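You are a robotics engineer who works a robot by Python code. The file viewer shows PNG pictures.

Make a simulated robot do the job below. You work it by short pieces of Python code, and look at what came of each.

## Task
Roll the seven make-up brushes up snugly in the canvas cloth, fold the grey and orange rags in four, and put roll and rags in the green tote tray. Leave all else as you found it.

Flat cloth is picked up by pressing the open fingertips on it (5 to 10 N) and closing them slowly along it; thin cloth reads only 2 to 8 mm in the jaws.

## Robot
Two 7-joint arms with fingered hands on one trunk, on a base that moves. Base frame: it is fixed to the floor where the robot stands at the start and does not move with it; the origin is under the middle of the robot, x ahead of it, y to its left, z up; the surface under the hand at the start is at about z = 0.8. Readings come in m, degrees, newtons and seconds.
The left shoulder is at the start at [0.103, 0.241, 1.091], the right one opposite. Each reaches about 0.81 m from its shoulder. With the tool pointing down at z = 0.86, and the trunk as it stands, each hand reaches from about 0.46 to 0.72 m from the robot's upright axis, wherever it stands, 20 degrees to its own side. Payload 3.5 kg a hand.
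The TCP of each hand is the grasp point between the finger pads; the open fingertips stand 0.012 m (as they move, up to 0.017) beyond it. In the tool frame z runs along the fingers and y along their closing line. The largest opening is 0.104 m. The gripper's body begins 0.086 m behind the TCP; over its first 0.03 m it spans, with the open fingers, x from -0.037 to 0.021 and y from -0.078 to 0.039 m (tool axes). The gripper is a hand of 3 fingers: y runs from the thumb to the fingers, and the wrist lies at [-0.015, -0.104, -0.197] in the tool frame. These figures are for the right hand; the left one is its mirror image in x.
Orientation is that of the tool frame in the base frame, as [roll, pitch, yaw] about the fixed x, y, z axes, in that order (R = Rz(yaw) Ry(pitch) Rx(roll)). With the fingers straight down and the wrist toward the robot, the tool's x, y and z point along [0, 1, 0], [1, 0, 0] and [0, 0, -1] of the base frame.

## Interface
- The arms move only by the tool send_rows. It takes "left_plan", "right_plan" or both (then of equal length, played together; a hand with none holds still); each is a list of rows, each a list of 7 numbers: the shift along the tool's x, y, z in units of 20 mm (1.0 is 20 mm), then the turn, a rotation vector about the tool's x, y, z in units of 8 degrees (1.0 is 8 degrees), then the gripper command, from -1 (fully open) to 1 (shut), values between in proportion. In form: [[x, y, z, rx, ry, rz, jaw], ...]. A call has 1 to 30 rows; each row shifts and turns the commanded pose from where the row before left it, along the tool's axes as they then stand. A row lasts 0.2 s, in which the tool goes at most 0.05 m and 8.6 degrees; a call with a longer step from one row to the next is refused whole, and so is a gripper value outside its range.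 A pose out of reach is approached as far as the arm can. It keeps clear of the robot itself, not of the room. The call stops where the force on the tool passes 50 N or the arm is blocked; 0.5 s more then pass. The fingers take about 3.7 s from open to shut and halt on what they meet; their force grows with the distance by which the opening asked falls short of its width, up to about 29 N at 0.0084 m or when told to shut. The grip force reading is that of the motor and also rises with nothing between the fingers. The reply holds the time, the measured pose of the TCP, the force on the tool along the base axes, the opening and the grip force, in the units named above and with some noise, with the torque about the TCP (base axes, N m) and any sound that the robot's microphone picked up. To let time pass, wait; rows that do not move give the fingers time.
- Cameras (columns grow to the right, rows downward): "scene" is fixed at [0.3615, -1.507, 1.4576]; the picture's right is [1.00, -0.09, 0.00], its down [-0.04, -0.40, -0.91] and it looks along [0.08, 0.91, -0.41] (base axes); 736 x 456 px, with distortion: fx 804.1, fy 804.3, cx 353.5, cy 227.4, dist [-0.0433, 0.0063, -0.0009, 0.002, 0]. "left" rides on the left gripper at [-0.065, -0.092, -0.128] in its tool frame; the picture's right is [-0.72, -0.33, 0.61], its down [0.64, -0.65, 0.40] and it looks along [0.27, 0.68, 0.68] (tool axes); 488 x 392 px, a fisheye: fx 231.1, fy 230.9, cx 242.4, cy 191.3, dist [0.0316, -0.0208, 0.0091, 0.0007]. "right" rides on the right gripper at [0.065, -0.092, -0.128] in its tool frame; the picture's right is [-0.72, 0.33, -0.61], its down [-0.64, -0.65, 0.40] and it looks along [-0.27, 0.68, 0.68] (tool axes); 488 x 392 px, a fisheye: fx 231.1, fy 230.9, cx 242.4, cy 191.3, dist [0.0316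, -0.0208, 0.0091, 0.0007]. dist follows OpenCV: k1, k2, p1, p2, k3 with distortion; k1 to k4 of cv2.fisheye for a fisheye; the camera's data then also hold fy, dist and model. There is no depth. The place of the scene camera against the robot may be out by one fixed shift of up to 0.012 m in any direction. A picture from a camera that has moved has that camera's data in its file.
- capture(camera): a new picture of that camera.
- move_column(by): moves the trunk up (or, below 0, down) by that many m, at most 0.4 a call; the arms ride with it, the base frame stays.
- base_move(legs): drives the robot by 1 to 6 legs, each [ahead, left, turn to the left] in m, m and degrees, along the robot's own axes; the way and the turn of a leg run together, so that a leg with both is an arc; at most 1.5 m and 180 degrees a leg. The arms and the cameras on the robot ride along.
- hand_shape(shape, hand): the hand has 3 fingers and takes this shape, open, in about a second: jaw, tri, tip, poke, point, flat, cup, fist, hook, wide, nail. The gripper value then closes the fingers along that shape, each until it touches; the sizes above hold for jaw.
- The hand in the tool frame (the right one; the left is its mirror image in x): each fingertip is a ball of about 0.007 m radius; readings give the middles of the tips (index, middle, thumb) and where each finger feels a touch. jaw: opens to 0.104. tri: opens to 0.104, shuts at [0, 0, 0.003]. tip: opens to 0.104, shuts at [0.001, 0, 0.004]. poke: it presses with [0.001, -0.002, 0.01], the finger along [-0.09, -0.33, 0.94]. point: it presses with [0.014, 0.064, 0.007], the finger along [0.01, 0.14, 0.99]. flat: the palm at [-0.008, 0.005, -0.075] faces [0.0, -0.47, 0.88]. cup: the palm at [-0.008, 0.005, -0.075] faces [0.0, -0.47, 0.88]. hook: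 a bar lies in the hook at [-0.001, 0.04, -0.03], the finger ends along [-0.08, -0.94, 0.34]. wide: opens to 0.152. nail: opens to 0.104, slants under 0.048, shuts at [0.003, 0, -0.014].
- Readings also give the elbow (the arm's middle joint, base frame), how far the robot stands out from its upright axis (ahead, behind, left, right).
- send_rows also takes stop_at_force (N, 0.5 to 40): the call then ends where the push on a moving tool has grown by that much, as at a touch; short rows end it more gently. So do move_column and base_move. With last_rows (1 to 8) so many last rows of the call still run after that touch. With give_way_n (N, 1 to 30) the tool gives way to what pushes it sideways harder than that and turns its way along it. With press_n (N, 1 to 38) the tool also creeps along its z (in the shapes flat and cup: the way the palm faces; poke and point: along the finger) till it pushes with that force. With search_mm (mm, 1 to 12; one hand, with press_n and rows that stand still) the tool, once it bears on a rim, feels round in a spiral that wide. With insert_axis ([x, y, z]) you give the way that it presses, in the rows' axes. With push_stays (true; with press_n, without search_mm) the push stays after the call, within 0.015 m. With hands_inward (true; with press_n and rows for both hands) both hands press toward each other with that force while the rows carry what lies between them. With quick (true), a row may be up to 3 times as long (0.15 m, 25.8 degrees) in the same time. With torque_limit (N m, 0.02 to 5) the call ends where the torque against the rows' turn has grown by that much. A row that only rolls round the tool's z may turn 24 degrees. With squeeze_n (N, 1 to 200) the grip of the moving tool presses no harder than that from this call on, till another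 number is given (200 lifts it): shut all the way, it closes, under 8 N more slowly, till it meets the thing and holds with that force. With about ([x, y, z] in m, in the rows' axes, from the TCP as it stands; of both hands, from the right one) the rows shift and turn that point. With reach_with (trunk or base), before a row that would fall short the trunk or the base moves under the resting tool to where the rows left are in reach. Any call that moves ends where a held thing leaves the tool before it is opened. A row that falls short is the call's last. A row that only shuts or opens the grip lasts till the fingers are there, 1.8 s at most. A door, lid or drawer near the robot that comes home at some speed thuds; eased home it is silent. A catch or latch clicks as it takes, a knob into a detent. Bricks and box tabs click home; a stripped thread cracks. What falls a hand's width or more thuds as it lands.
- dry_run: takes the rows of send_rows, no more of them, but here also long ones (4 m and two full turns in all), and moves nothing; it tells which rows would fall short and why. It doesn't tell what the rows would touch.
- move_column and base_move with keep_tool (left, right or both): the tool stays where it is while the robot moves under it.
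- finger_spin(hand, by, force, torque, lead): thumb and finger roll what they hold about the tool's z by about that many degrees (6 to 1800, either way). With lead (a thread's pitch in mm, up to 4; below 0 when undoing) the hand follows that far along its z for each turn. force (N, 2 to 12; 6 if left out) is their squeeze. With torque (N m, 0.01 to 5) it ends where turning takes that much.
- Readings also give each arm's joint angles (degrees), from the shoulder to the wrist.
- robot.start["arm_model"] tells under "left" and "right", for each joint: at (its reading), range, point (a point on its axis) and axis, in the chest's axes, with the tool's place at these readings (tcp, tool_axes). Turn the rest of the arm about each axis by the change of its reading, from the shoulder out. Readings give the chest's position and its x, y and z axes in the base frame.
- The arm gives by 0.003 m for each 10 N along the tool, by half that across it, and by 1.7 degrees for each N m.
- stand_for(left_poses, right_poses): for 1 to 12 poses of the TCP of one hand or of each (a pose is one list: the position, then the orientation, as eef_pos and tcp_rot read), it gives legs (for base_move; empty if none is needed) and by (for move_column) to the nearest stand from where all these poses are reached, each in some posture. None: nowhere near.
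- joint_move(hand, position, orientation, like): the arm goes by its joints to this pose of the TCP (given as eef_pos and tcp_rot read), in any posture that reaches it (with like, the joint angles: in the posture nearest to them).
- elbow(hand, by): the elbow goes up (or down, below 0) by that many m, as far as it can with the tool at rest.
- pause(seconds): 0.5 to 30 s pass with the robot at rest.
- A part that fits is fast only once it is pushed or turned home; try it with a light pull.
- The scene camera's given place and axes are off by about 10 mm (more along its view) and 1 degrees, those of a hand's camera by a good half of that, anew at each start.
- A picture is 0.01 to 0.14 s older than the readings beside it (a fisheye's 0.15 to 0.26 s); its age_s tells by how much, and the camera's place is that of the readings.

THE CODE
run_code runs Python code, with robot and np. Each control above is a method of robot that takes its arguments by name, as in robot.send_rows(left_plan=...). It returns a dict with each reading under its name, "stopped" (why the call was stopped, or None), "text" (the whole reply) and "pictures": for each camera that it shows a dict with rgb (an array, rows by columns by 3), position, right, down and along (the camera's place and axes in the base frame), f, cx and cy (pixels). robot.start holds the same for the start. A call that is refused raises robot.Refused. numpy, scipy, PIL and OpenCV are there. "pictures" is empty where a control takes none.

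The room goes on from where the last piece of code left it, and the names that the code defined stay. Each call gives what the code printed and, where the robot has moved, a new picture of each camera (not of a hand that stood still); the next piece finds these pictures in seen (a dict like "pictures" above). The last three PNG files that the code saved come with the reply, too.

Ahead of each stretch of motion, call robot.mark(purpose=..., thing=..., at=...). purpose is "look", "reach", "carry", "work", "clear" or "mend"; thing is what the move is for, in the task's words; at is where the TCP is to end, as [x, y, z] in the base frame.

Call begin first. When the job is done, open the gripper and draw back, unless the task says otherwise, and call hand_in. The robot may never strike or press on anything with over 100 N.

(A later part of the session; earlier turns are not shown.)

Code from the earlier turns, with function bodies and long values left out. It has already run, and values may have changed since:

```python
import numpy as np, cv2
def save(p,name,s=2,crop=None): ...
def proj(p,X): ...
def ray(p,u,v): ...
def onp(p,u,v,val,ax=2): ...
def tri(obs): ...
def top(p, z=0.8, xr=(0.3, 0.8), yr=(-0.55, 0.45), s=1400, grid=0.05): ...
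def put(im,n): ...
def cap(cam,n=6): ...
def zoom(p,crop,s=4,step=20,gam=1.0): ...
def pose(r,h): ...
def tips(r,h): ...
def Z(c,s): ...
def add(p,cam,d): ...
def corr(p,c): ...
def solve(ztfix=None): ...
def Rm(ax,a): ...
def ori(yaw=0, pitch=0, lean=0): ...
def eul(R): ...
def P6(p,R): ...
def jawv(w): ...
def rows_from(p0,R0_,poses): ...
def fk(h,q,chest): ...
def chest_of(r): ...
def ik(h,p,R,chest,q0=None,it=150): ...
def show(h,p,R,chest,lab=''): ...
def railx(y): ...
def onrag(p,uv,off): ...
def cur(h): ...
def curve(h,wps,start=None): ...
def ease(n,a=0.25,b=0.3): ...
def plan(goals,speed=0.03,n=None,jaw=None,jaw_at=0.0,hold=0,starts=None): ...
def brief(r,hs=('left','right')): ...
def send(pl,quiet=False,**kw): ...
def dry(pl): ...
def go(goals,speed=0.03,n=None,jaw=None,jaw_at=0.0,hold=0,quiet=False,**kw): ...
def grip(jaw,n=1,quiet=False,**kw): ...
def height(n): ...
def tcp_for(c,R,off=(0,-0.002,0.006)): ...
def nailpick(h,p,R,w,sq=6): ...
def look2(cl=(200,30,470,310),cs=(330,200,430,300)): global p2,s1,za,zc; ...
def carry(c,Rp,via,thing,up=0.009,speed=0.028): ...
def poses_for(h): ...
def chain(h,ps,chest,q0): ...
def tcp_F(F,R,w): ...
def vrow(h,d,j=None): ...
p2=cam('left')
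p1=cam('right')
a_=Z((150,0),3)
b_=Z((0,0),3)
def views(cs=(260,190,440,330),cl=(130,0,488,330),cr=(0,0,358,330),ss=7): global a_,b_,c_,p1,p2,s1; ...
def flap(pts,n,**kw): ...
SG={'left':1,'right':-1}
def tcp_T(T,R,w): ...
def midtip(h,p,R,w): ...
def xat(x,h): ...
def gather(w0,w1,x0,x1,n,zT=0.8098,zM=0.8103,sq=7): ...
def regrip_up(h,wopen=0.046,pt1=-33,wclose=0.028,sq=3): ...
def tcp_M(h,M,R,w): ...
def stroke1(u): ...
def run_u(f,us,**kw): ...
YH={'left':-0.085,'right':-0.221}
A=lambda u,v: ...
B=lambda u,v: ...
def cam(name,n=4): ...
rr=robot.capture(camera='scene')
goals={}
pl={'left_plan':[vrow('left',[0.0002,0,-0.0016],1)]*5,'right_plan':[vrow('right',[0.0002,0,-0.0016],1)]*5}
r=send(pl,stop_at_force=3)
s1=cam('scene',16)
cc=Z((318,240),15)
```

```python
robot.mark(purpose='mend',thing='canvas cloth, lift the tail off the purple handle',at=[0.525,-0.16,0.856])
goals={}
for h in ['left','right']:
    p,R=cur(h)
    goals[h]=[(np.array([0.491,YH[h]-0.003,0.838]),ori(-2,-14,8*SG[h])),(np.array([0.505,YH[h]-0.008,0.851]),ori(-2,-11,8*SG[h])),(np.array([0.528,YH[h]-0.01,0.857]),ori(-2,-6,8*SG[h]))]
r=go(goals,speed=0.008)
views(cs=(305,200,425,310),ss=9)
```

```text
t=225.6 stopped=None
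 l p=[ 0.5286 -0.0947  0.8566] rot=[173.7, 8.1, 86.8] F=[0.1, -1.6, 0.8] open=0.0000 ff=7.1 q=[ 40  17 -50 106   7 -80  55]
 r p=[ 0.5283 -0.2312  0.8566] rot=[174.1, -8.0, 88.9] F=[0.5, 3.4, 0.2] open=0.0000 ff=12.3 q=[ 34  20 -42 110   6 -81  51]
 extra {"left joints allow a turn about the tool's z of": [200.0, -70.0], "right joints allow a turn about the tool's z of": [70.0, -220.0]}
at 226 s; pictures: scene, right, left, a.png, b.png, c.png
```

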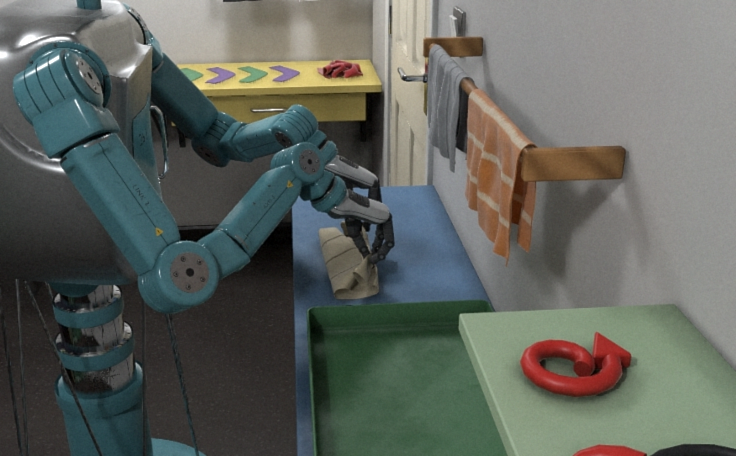

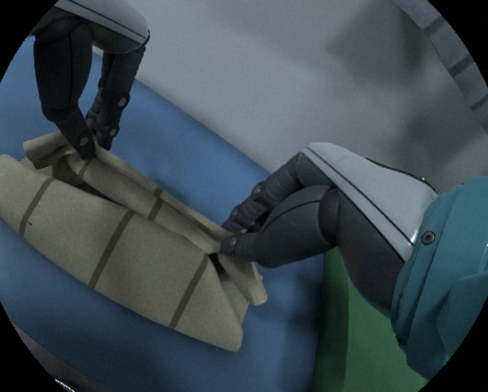

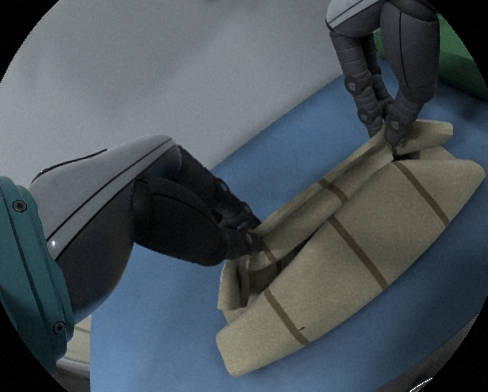

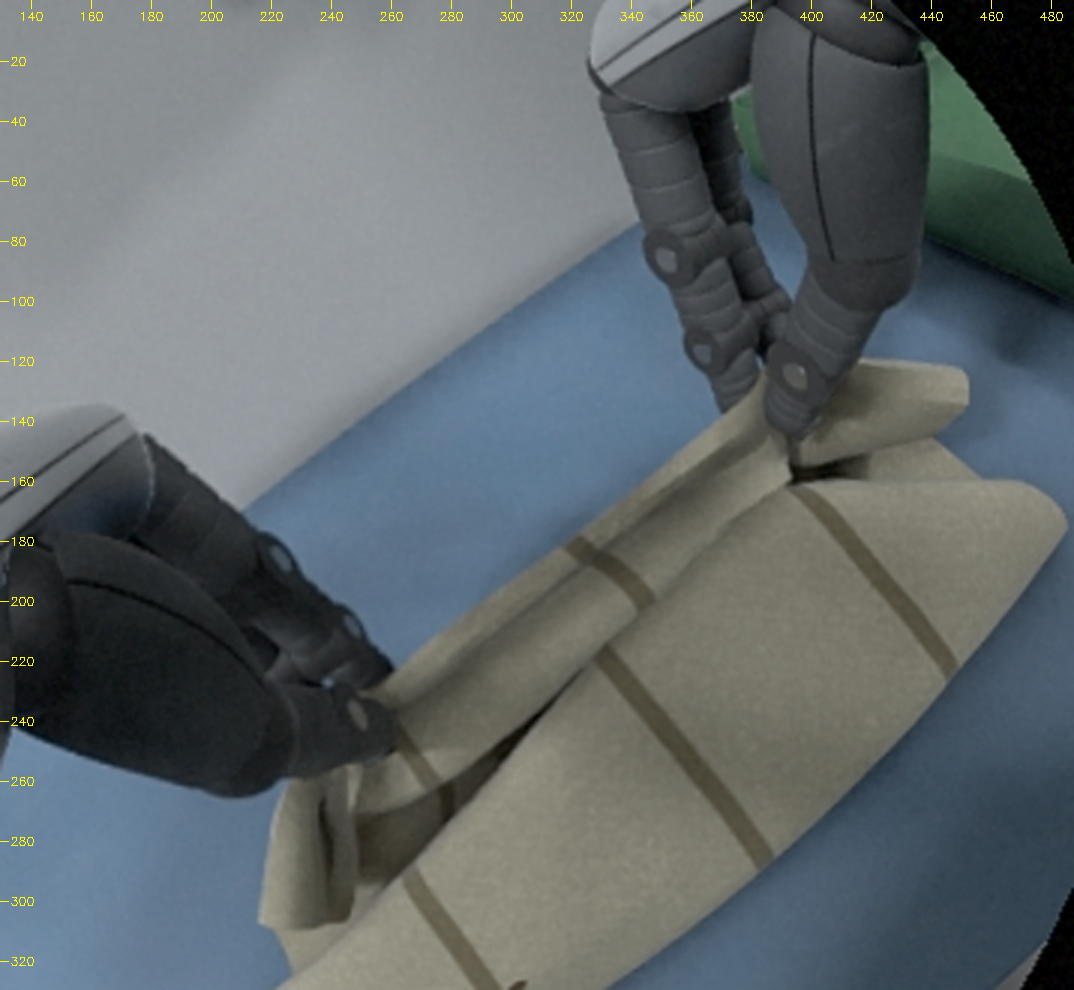

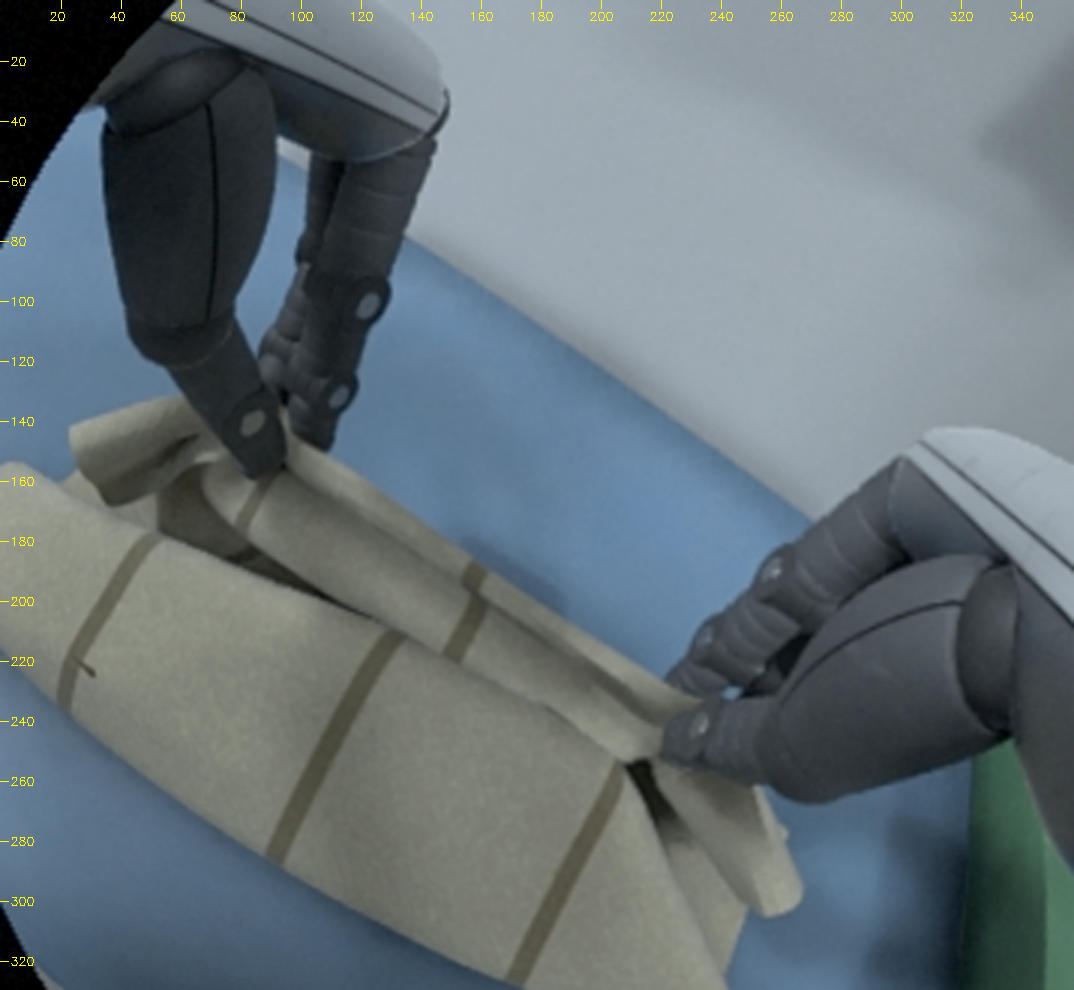

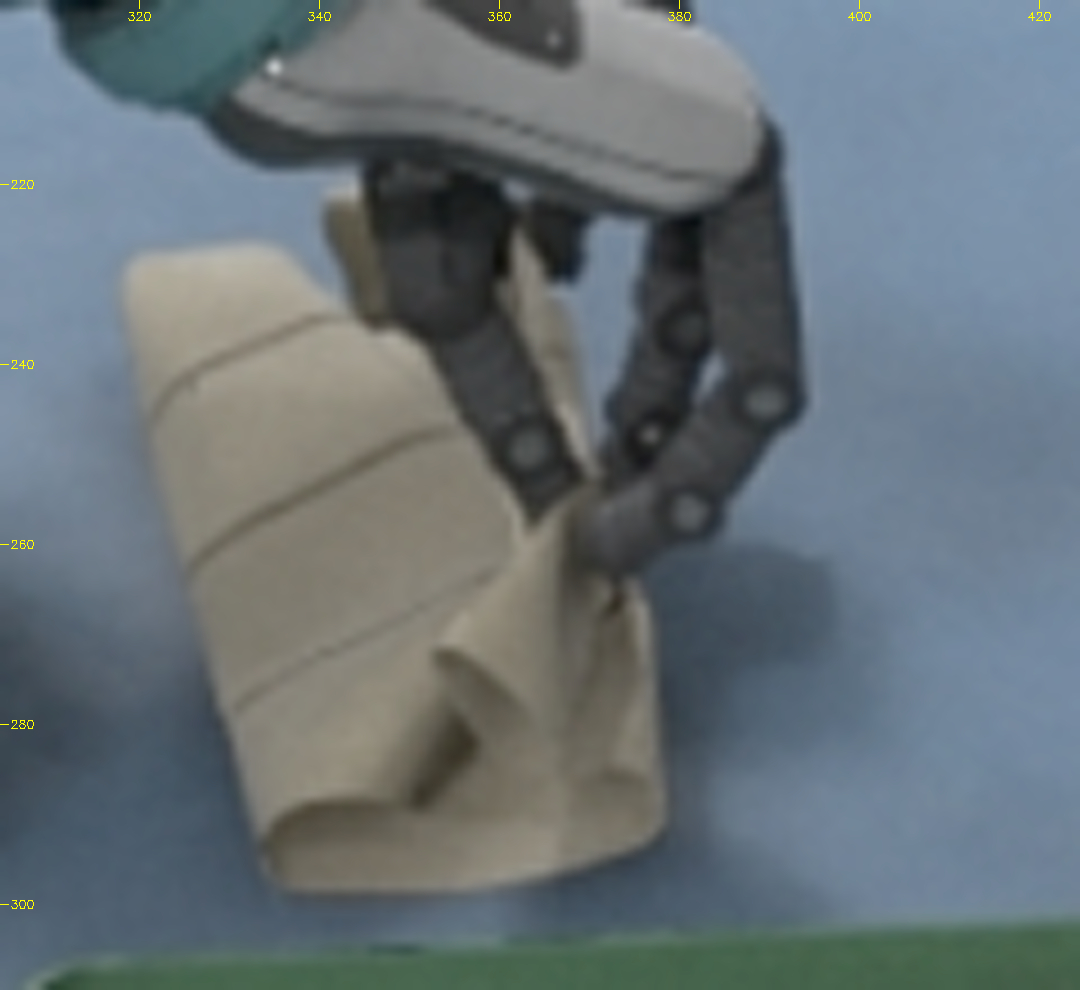

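```python
s1=cam('scene',16); p2=cam('left',8); p1=cam('right',8)
put(zoom(s1,(328,245,392,302),16,gam=0.8),'c.png')
put(zoom(p2,(350,105,470,205),9,gam=0.6),'a.png'); put(zoom(p1,(165,205,285,320),9,gam=0.6),'b.png')
print(tri([(p2,395,159),(p1,207,253)]))
```

```text
(array([ 0.5126, -0.2185,  0.8407]), [array([0.1, 0.3]), array([ 0.3, -0.2])])
at 226 s; pictures: c.png, a.png, b.png
```

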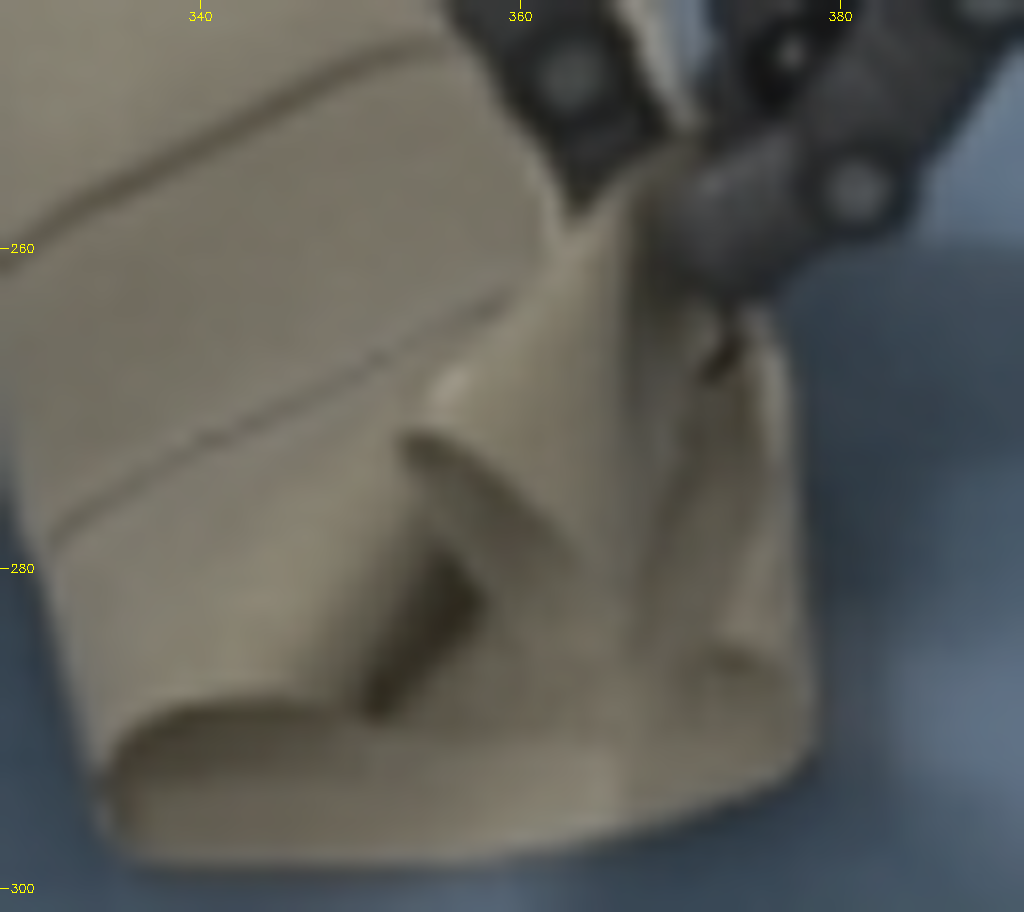

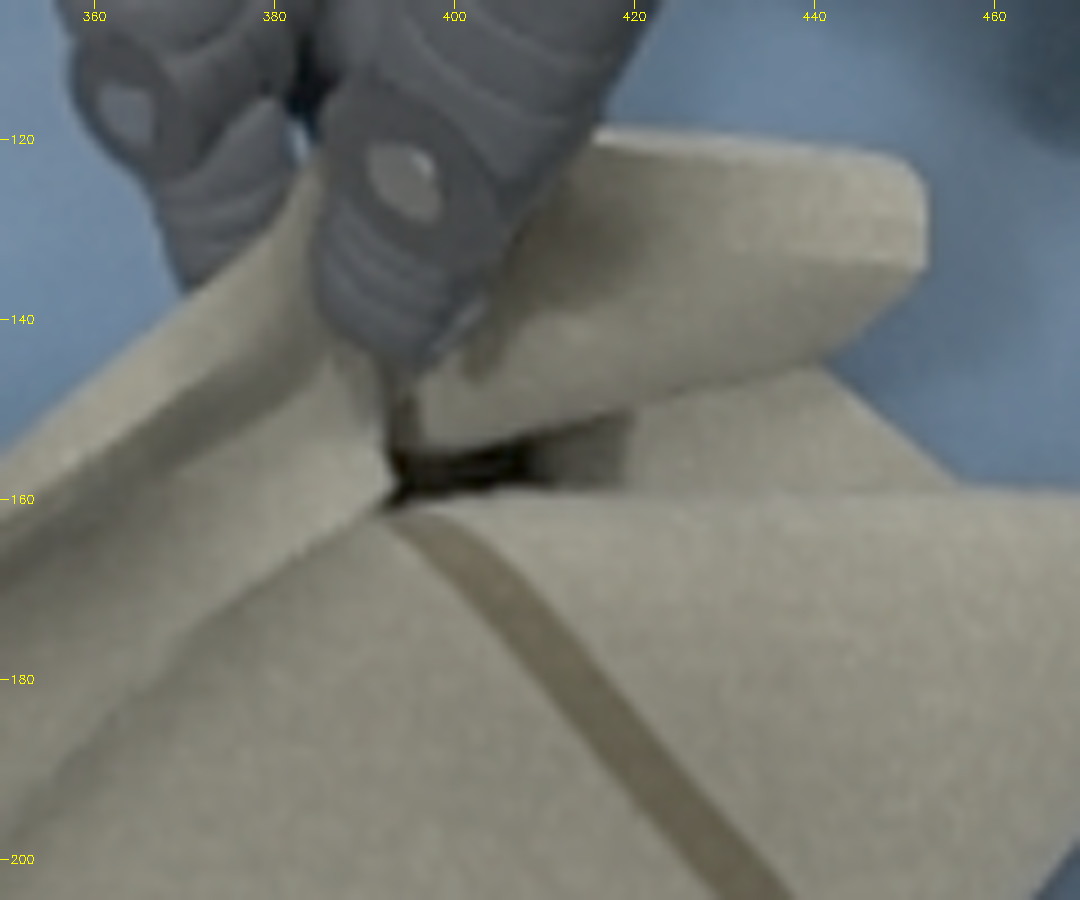

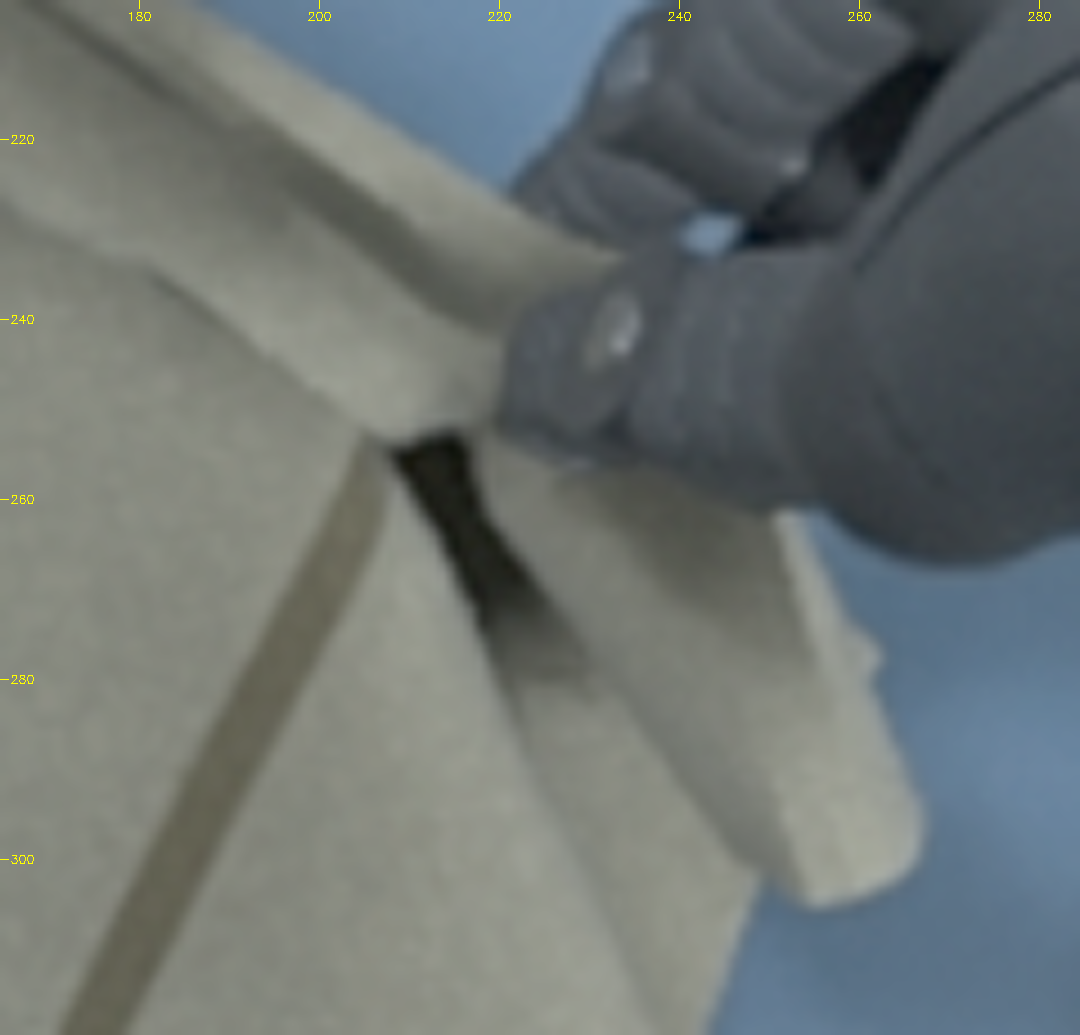

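```python
robot.mark(purpose='mend',thing='canvas cloth, open the tail off the purple handle',at=[0.56,-0.16,0.85])
goals={}
for h,yy in [('left',-0.097),('right',-0.231)]:
    goals[h]=[(np.array([0.545,yy,0.858]),ori(-2,-2,8*SG[h])),(np.array([0.562,yy,0.853]),ori(-2,3,8*SG[h]))]
r=go(goals,speed=0.007)
views(cs=(315,200,435,310),cl=(180,60,488,392),cr=(0,60,308,392),ss=9)
```

```text
t=228.4 stopped=None
 l p=[ 0.5615 -0.097   0.8531] rot=[-176.9, 8.0, 88.5] F=[0.0, 0.5, -0.1] open=0.0000 ff=5.3 q=[ 48  12 -47  92  18 -81  49]
 r p=[ 0.5616 -0.2307  0.8535] rot=[-177.2, -8.0, 87.5] F=[0.5, 1.1, -0.1] open=0.0000 ff=12.2 q=[ 42  15 -39  96  16 -84  46]
 extra {"left joints allow a turn about the tool's z of": [110.0, -90.0], "right joints allow a turn about the tool's z of": [110.0, -120.0]}
at 229 s; pictures: scene, right, left, a.png, b.png, c.png
```

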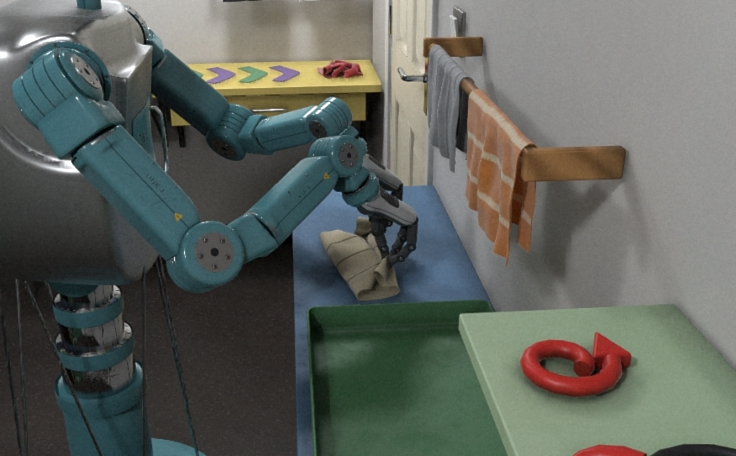

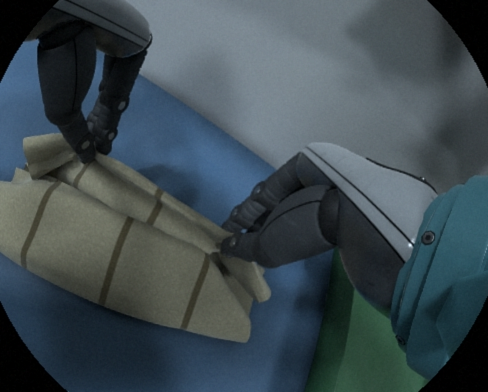

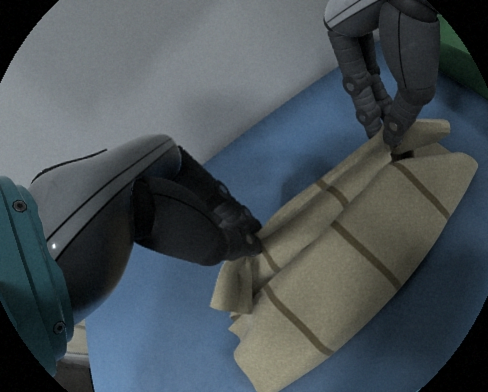

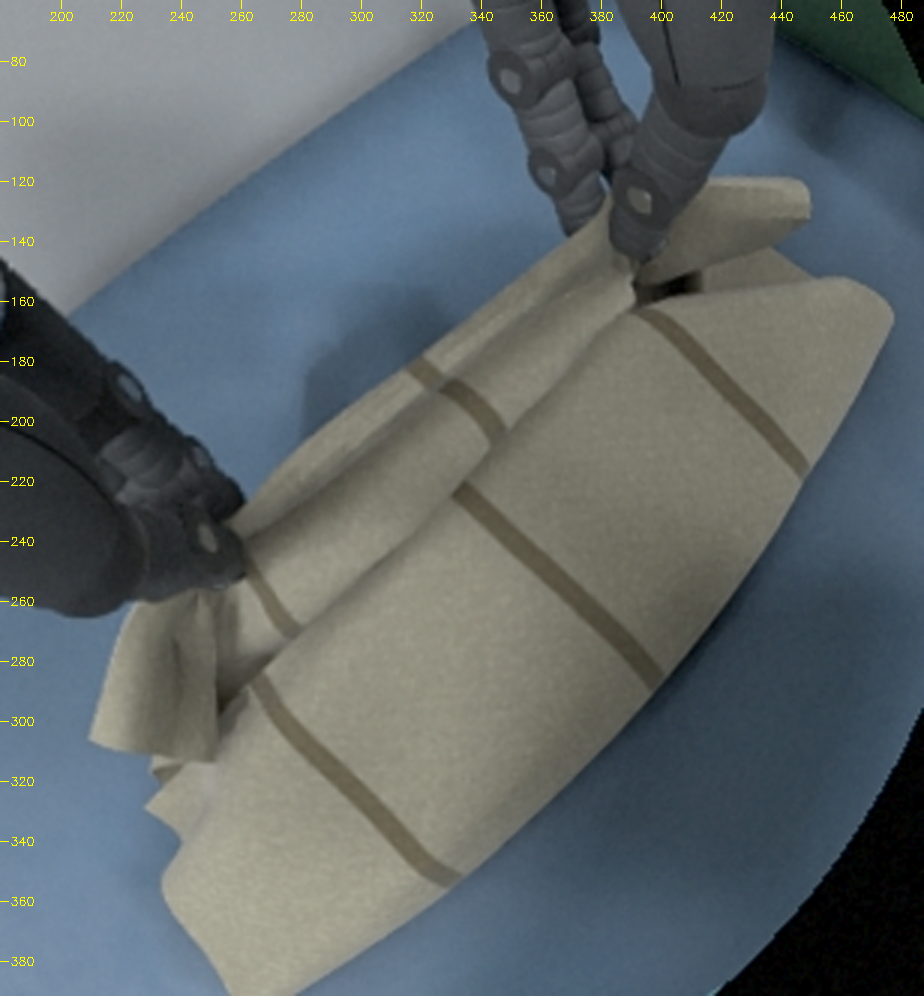

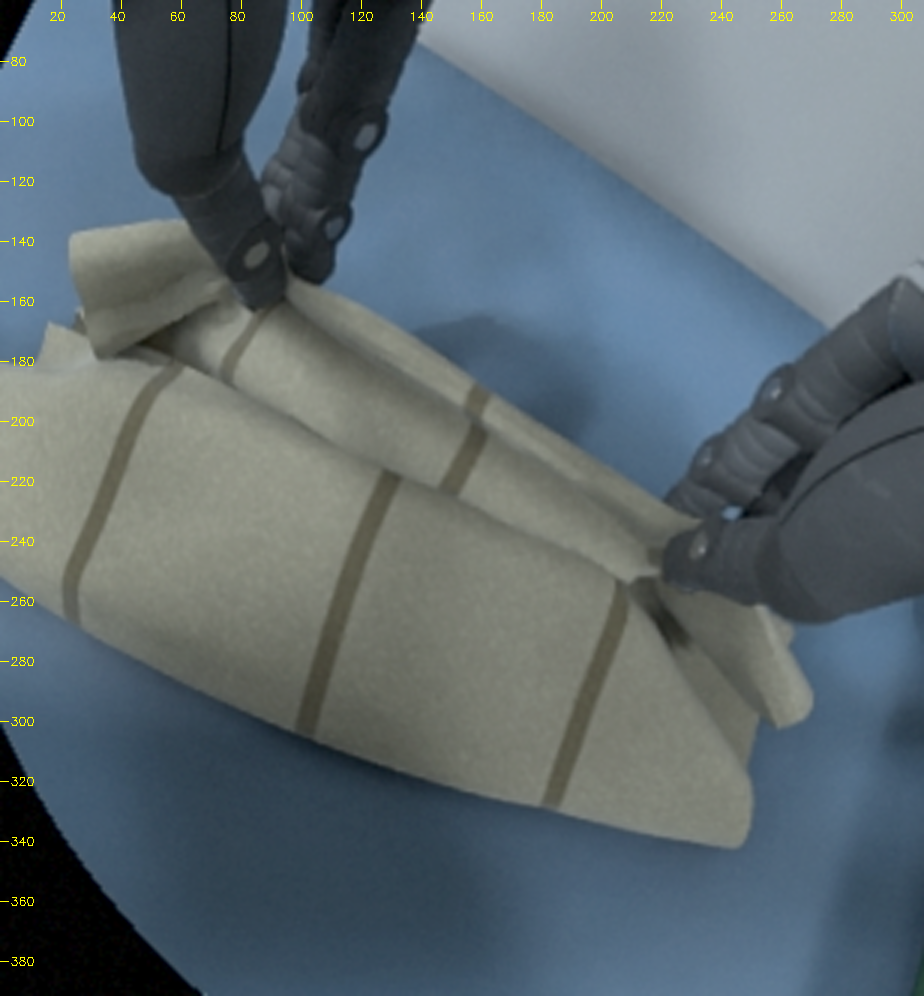

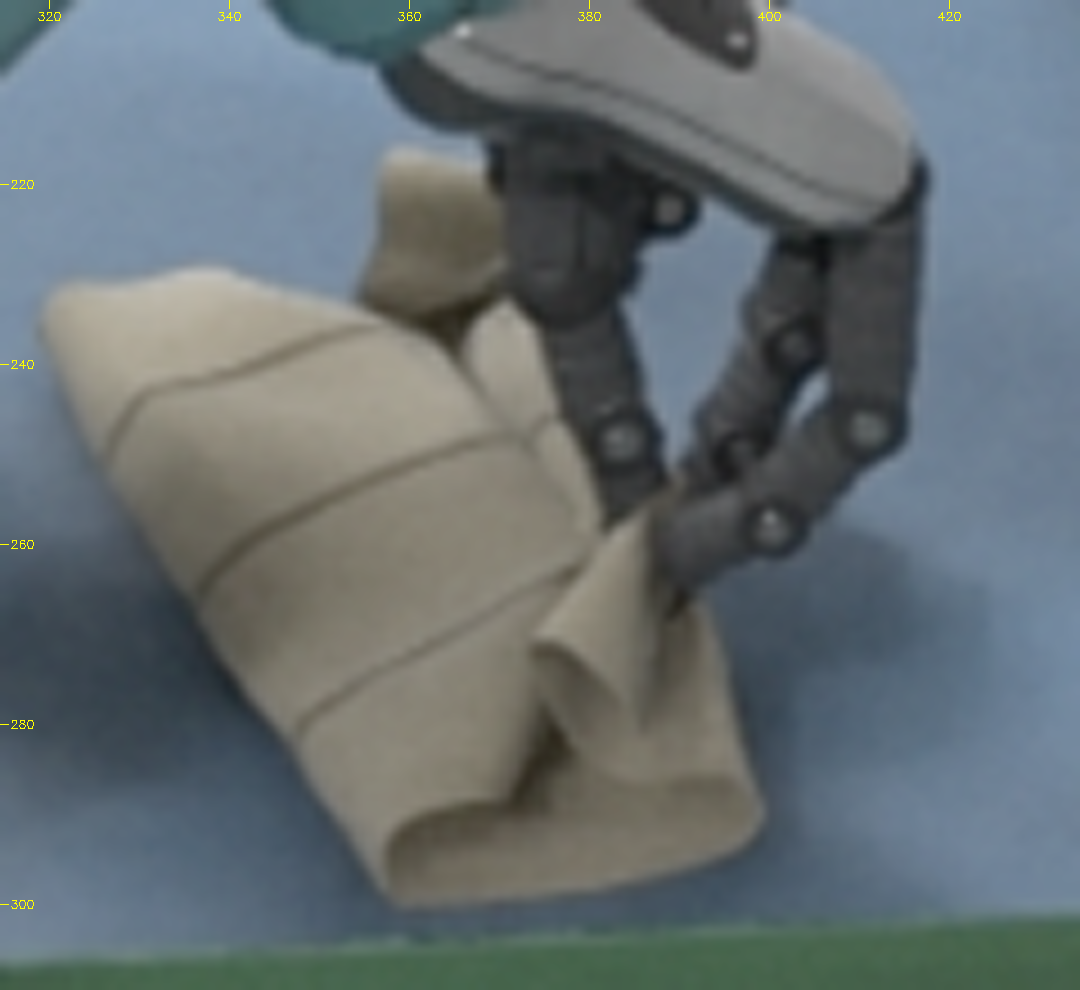

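```python
s1=cam('scene',16); p2=cam('left',8); p1=cam('right',8)
for nm,ua,ub in [('flap R',(645,311),(620,583)),('flap M',(460,486),(391,473)),('flap L',(255,675),(178,366)),('rear R',(806,472),(550,805)),('rear M',(658,685),(306,735)),('rear L',(452,882),(73,620)),('bulge M',(498,432),(451,493)),('bulge L',(293,632),(228,380)),('fin M',(418,362),(480,395))]:
    print(nm,tri([(p2,*a_(*ua)),(p1,*b_(*ub))]))
put(zoom(s1,(345,225,405,302),14,gam=0.7),'c.png')
put(zoom(p2,(200,235,310,345),9,gam=0.7),'a.png'); put(zoom(p1,(0,120,110,220),9,gam=0.7),'b.png')
```

```text
flap R (array([ 0.5428, -0.2186,  0.8383]), [array([-0.4, -0.4]), array([-0.2,  0.5])])
flap M (array([ 0.5372, -0.154 ,  0.8367]), [array([0.7, 0.9]), array([ 0.6, -0.9])])
flap L (array([ 0.5301, -0.0853,  0.8262]), [array([1. , 1.4]), array([ 0.8, -1.4])])
rear R (array([ 0.4873, -0.2344,  0.806 ]), [array([0.9, 1.1]), array([ 0.6, -1.2])])
rear M (array([ 0.4723, -0.1677,  0.8022]), [array([0.8, 1.2]), array([ 0.7, -1.2])])
rear L (array([ 0.4596, -0.0994,  0.8087]), [array([0.6, 1.4]), array([ 0.9, -1.1])])
bulge M (array([ 0.542 , -0.1694,  0.8366]), [array([1. , 1.2]), array([ 0.7, -1.3])])
bulge L (array([ 0.5361, -0.0988,  0.8236]), [array([0.4, 0.7]), array([ 0.4, -0.6])])
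fin M (array([ 0.5606, -0.163 ,  0.8543]), [array([1.1, 1.2]), array([ 0.7, -1.3])])
at 230 s; pictures: c.png, a.png, b.png
```

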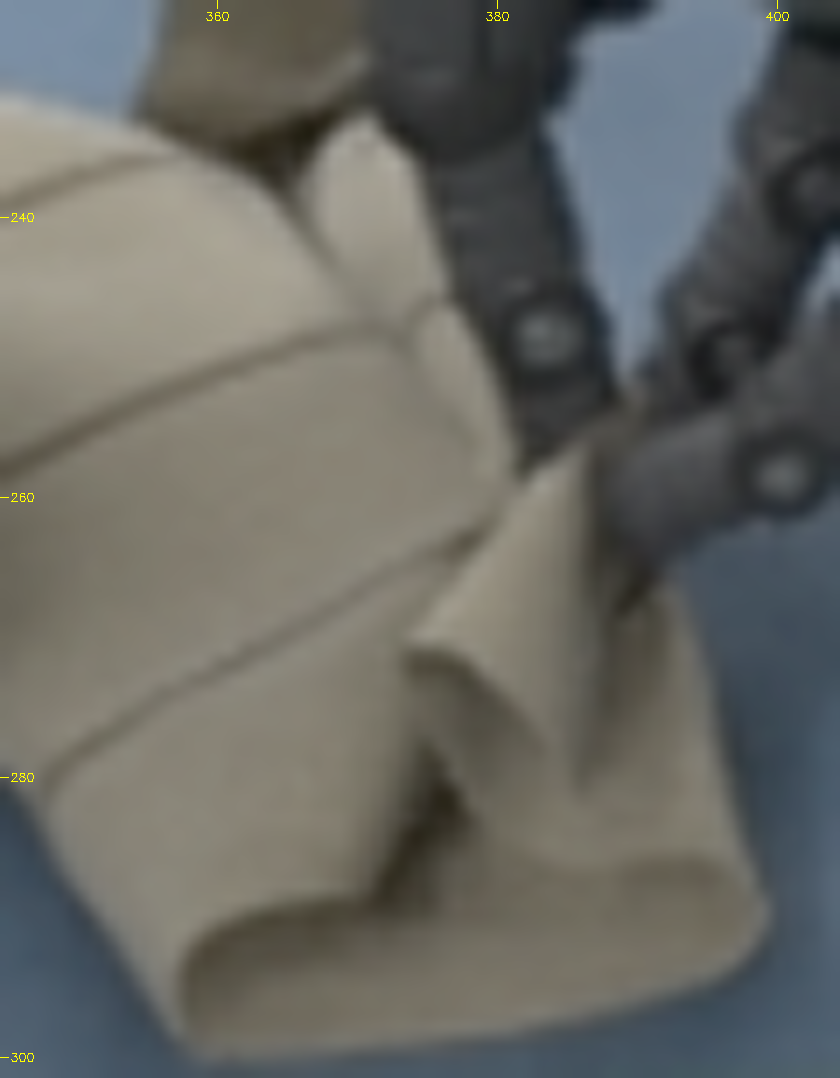

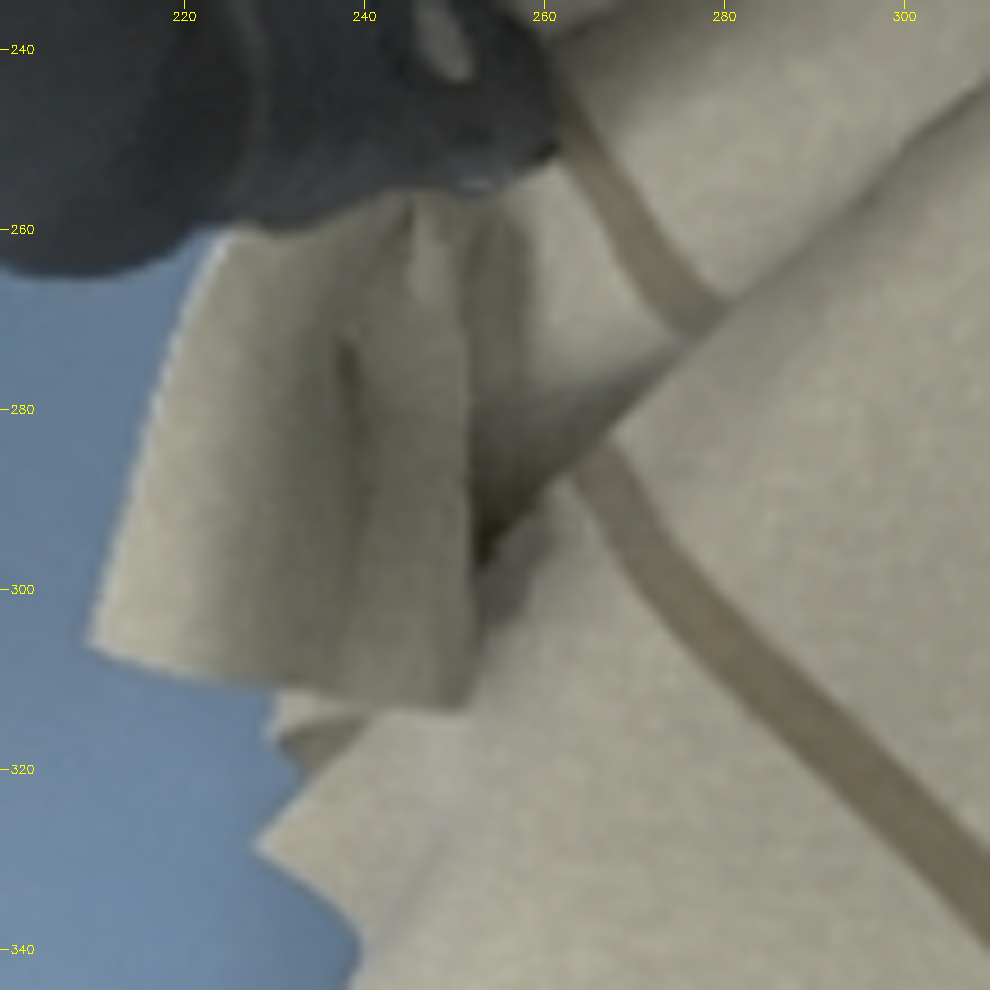

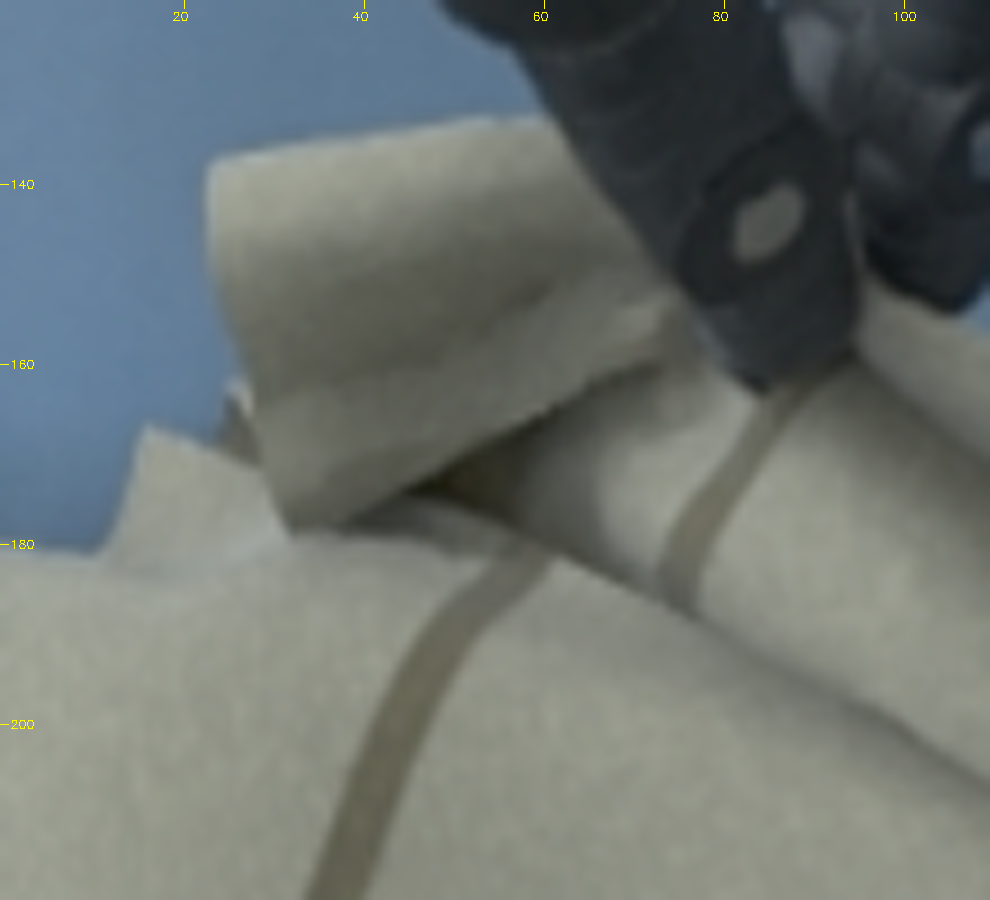

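```python
robot.mark(purpose='mend',thing='canvas cloth, open the tail on the left',at=[0.597,-0.102,0.832])
goals={'left':[(np.array([0.582,-0.099,0.847]),ori(-4,5,8)),(np.array([0.598,-0.103,0.833]),ori(-6,7,10))]}
pl=plan(goals,speed=0.007); d=dry(pl)
if 'every row' in d:
    r=send(pl)
    views(cs=(315,200,435,310),cl=(180,60,488,392),cr=(0,60,308,392),ss=9)
```

```text
9 rows: every row is in reach
left fingertips at the last pose, as now bent (base frame): [[0.601, -0.11, 0.829], [0.6, -0.093, 0.827], [0.59, -0.102, 0.83]]
t=232.4 stopped=None
 l p=[ 0.5979 -0.1032  0.8331] rot=[-172.7, 9.9, 85.4] F=[-0.7, -1.0, -0.1] open=0.0000 ff=5.2 q=[ 53   8 -46  74  26 -73  40]
 extra {"left joints allow a turn about the tool's z of": [70.0, -70.0]}
at 233 s; pictures: scene, left, a.png, b.png, c.png
```

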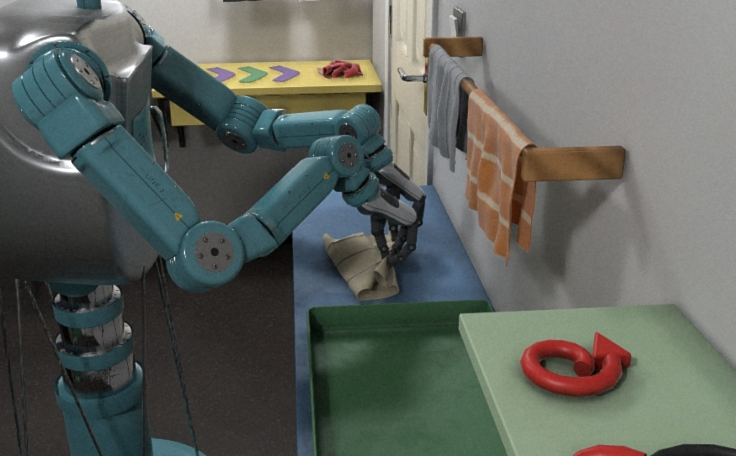

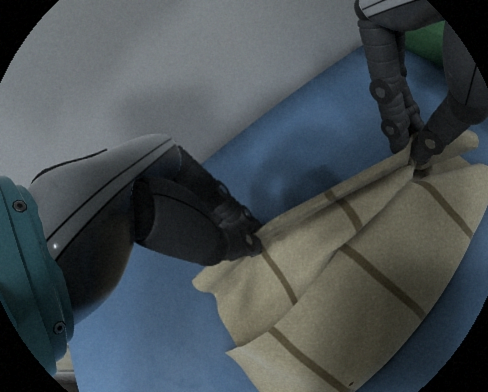

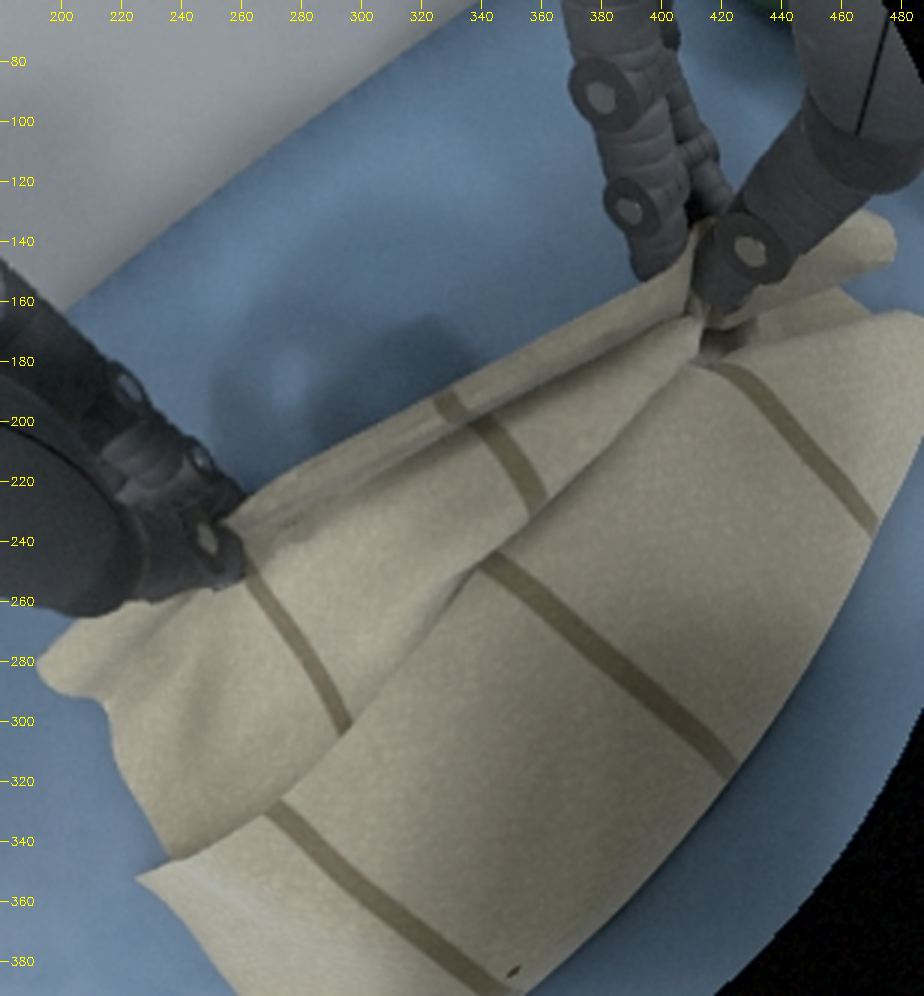

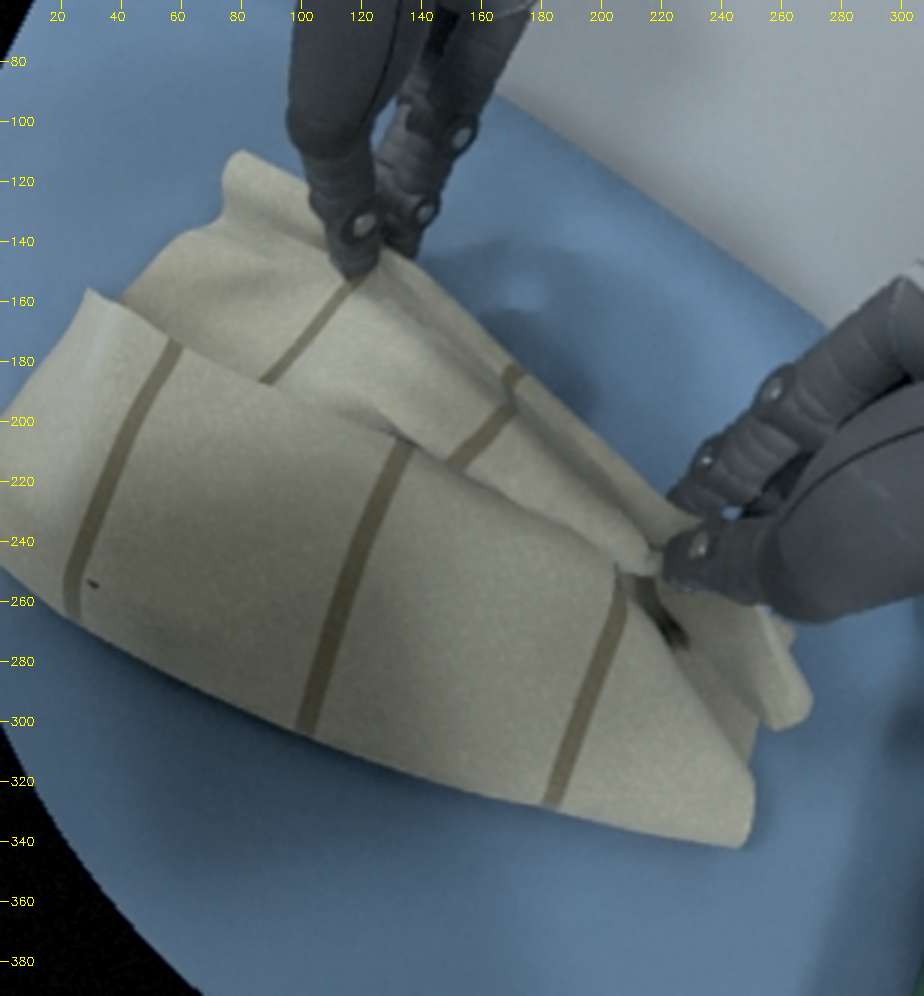

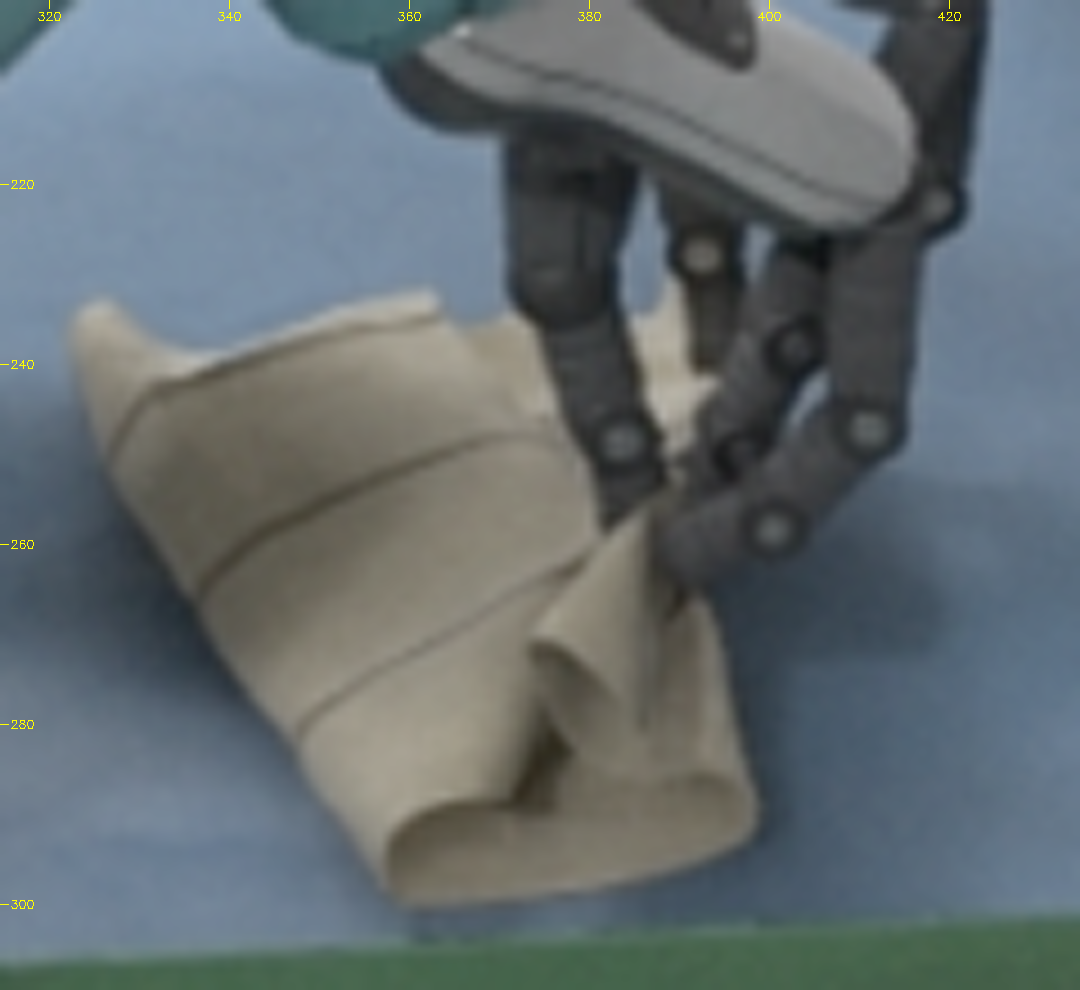

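```python
def curve3(pa,La,pb,Lb,n=6):
    from scipy.interpolate import interp1d
    La=np.array(La,float); Lb=np.array(Lb,float)
    fa=interp1d(np.linspace(0,1,len(La)),La,axis=0,kind='quadratic' if len(La)>2 else 'linear'); fb=interp1d(np.linspace(0,1,len(Lb)),Lb,axis=0,kind='quadratic' if len(Lb)>2 else 'linear',fill_value='extrapolate')
    out=[]
    for t_ in np.linspace(0,1,n):
        ua=fa(t_); best=None
        for s_ in np.linspace(-0.25,1.25,61):
            ub=fb(s_); X_,e_=tri([(pa,*ua),(pb,*ub)]); ee=sum(np.sum(np.square(k)) for k in e_)
            if best is None or ee<best[0]: best=(ee,X_)
        out.append(np.round(best[1],4).tolist())
    return out
cv2_=lambda f,L:[f(*q) for q in L]
print('tail L',curve3(p2,cv2_(a_,[(252,572),(307,650),(347,730)]),p1,cv2_(b_,[(355,283),(310,335),(267,382)]),4))
print('tail M',curve3(p2,cv2_(a_,[(478,422),(515,460),(540,508)]),p1,cv2_(b_,[(508,408),(480,435),(454,468)]),4))
print('flap L',curve3(p2,cv2_(a_,[(275,806),(380,905),(505,990)]),p1,cv2_(b_,[(175,345),(120,450),(76,560)]),6))
print('flap M',curve3(p2,cv2_(a_,[(488,558),(610,665),(730,772)]),p1,cv2_(b_,[(403,442),(345,575),(307,735)]),7))
print('flap R',curve3(p2,cv2_(a_,[(712,367),(795,430),(876,528)]),p1,cv2_(b_,[(622,580),(587,690),(550,803)]),6))
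print('corner',tri([(p2,*a_(136,878)),(p1,*b_(88,288))]))
```

```text
tail L [[0.5853, -0.1066, 0.8225], [0.5689, -0.1073, 0.8219], [0.5551, -0.1052, 0.8154], [0.5418, -0.102, 0.809]]
tail M [[0.5747, -0.1697, 0.8333], [0.5643, -0.1686, 0.8402], [0.5565, -0.1675, 0.8408], [0.5503, -0.1664, 0.835]]
flap L [[0.5328, -0.0873, 0.841], [0.5213, -0.0886, 0.8374], [0.5095, -0.0912, 0.8359], [0.4986, -0.0961, 0.8401], [0.4885, -0.1016, 0.8454], [0.4792, -0.1073, 0.8515]]
flap M [[0.5493, -0.1512, 0.836], [0.5378, -0.1527, 0.8364], [0.5269, -0.1545, 0.8358], [0.516, -0.1565, 0.8346], [0.5043, -0.1591, 0.8287], [0.4916, -0.1623, 0.8221], [0.4759, -0.1666, 0.8092]]
flap R [[0.5468, -0.2211, 0.8289], [0.5373, -0.2213, 0.8322], [0.5276, -0.2222, 0.8323], [0.5172, -0.2239, 0.8298], [0.5048, -0.2276, 0.8219], [0.4899, -0.2323, 0.811]]
corner (array([ 0.5375, -0.0252,  0.7994]), [array([-0.8,  0.7]), array([0.7, 0.4])])
at 233 s; pictures: none, as the robot has not moved
```

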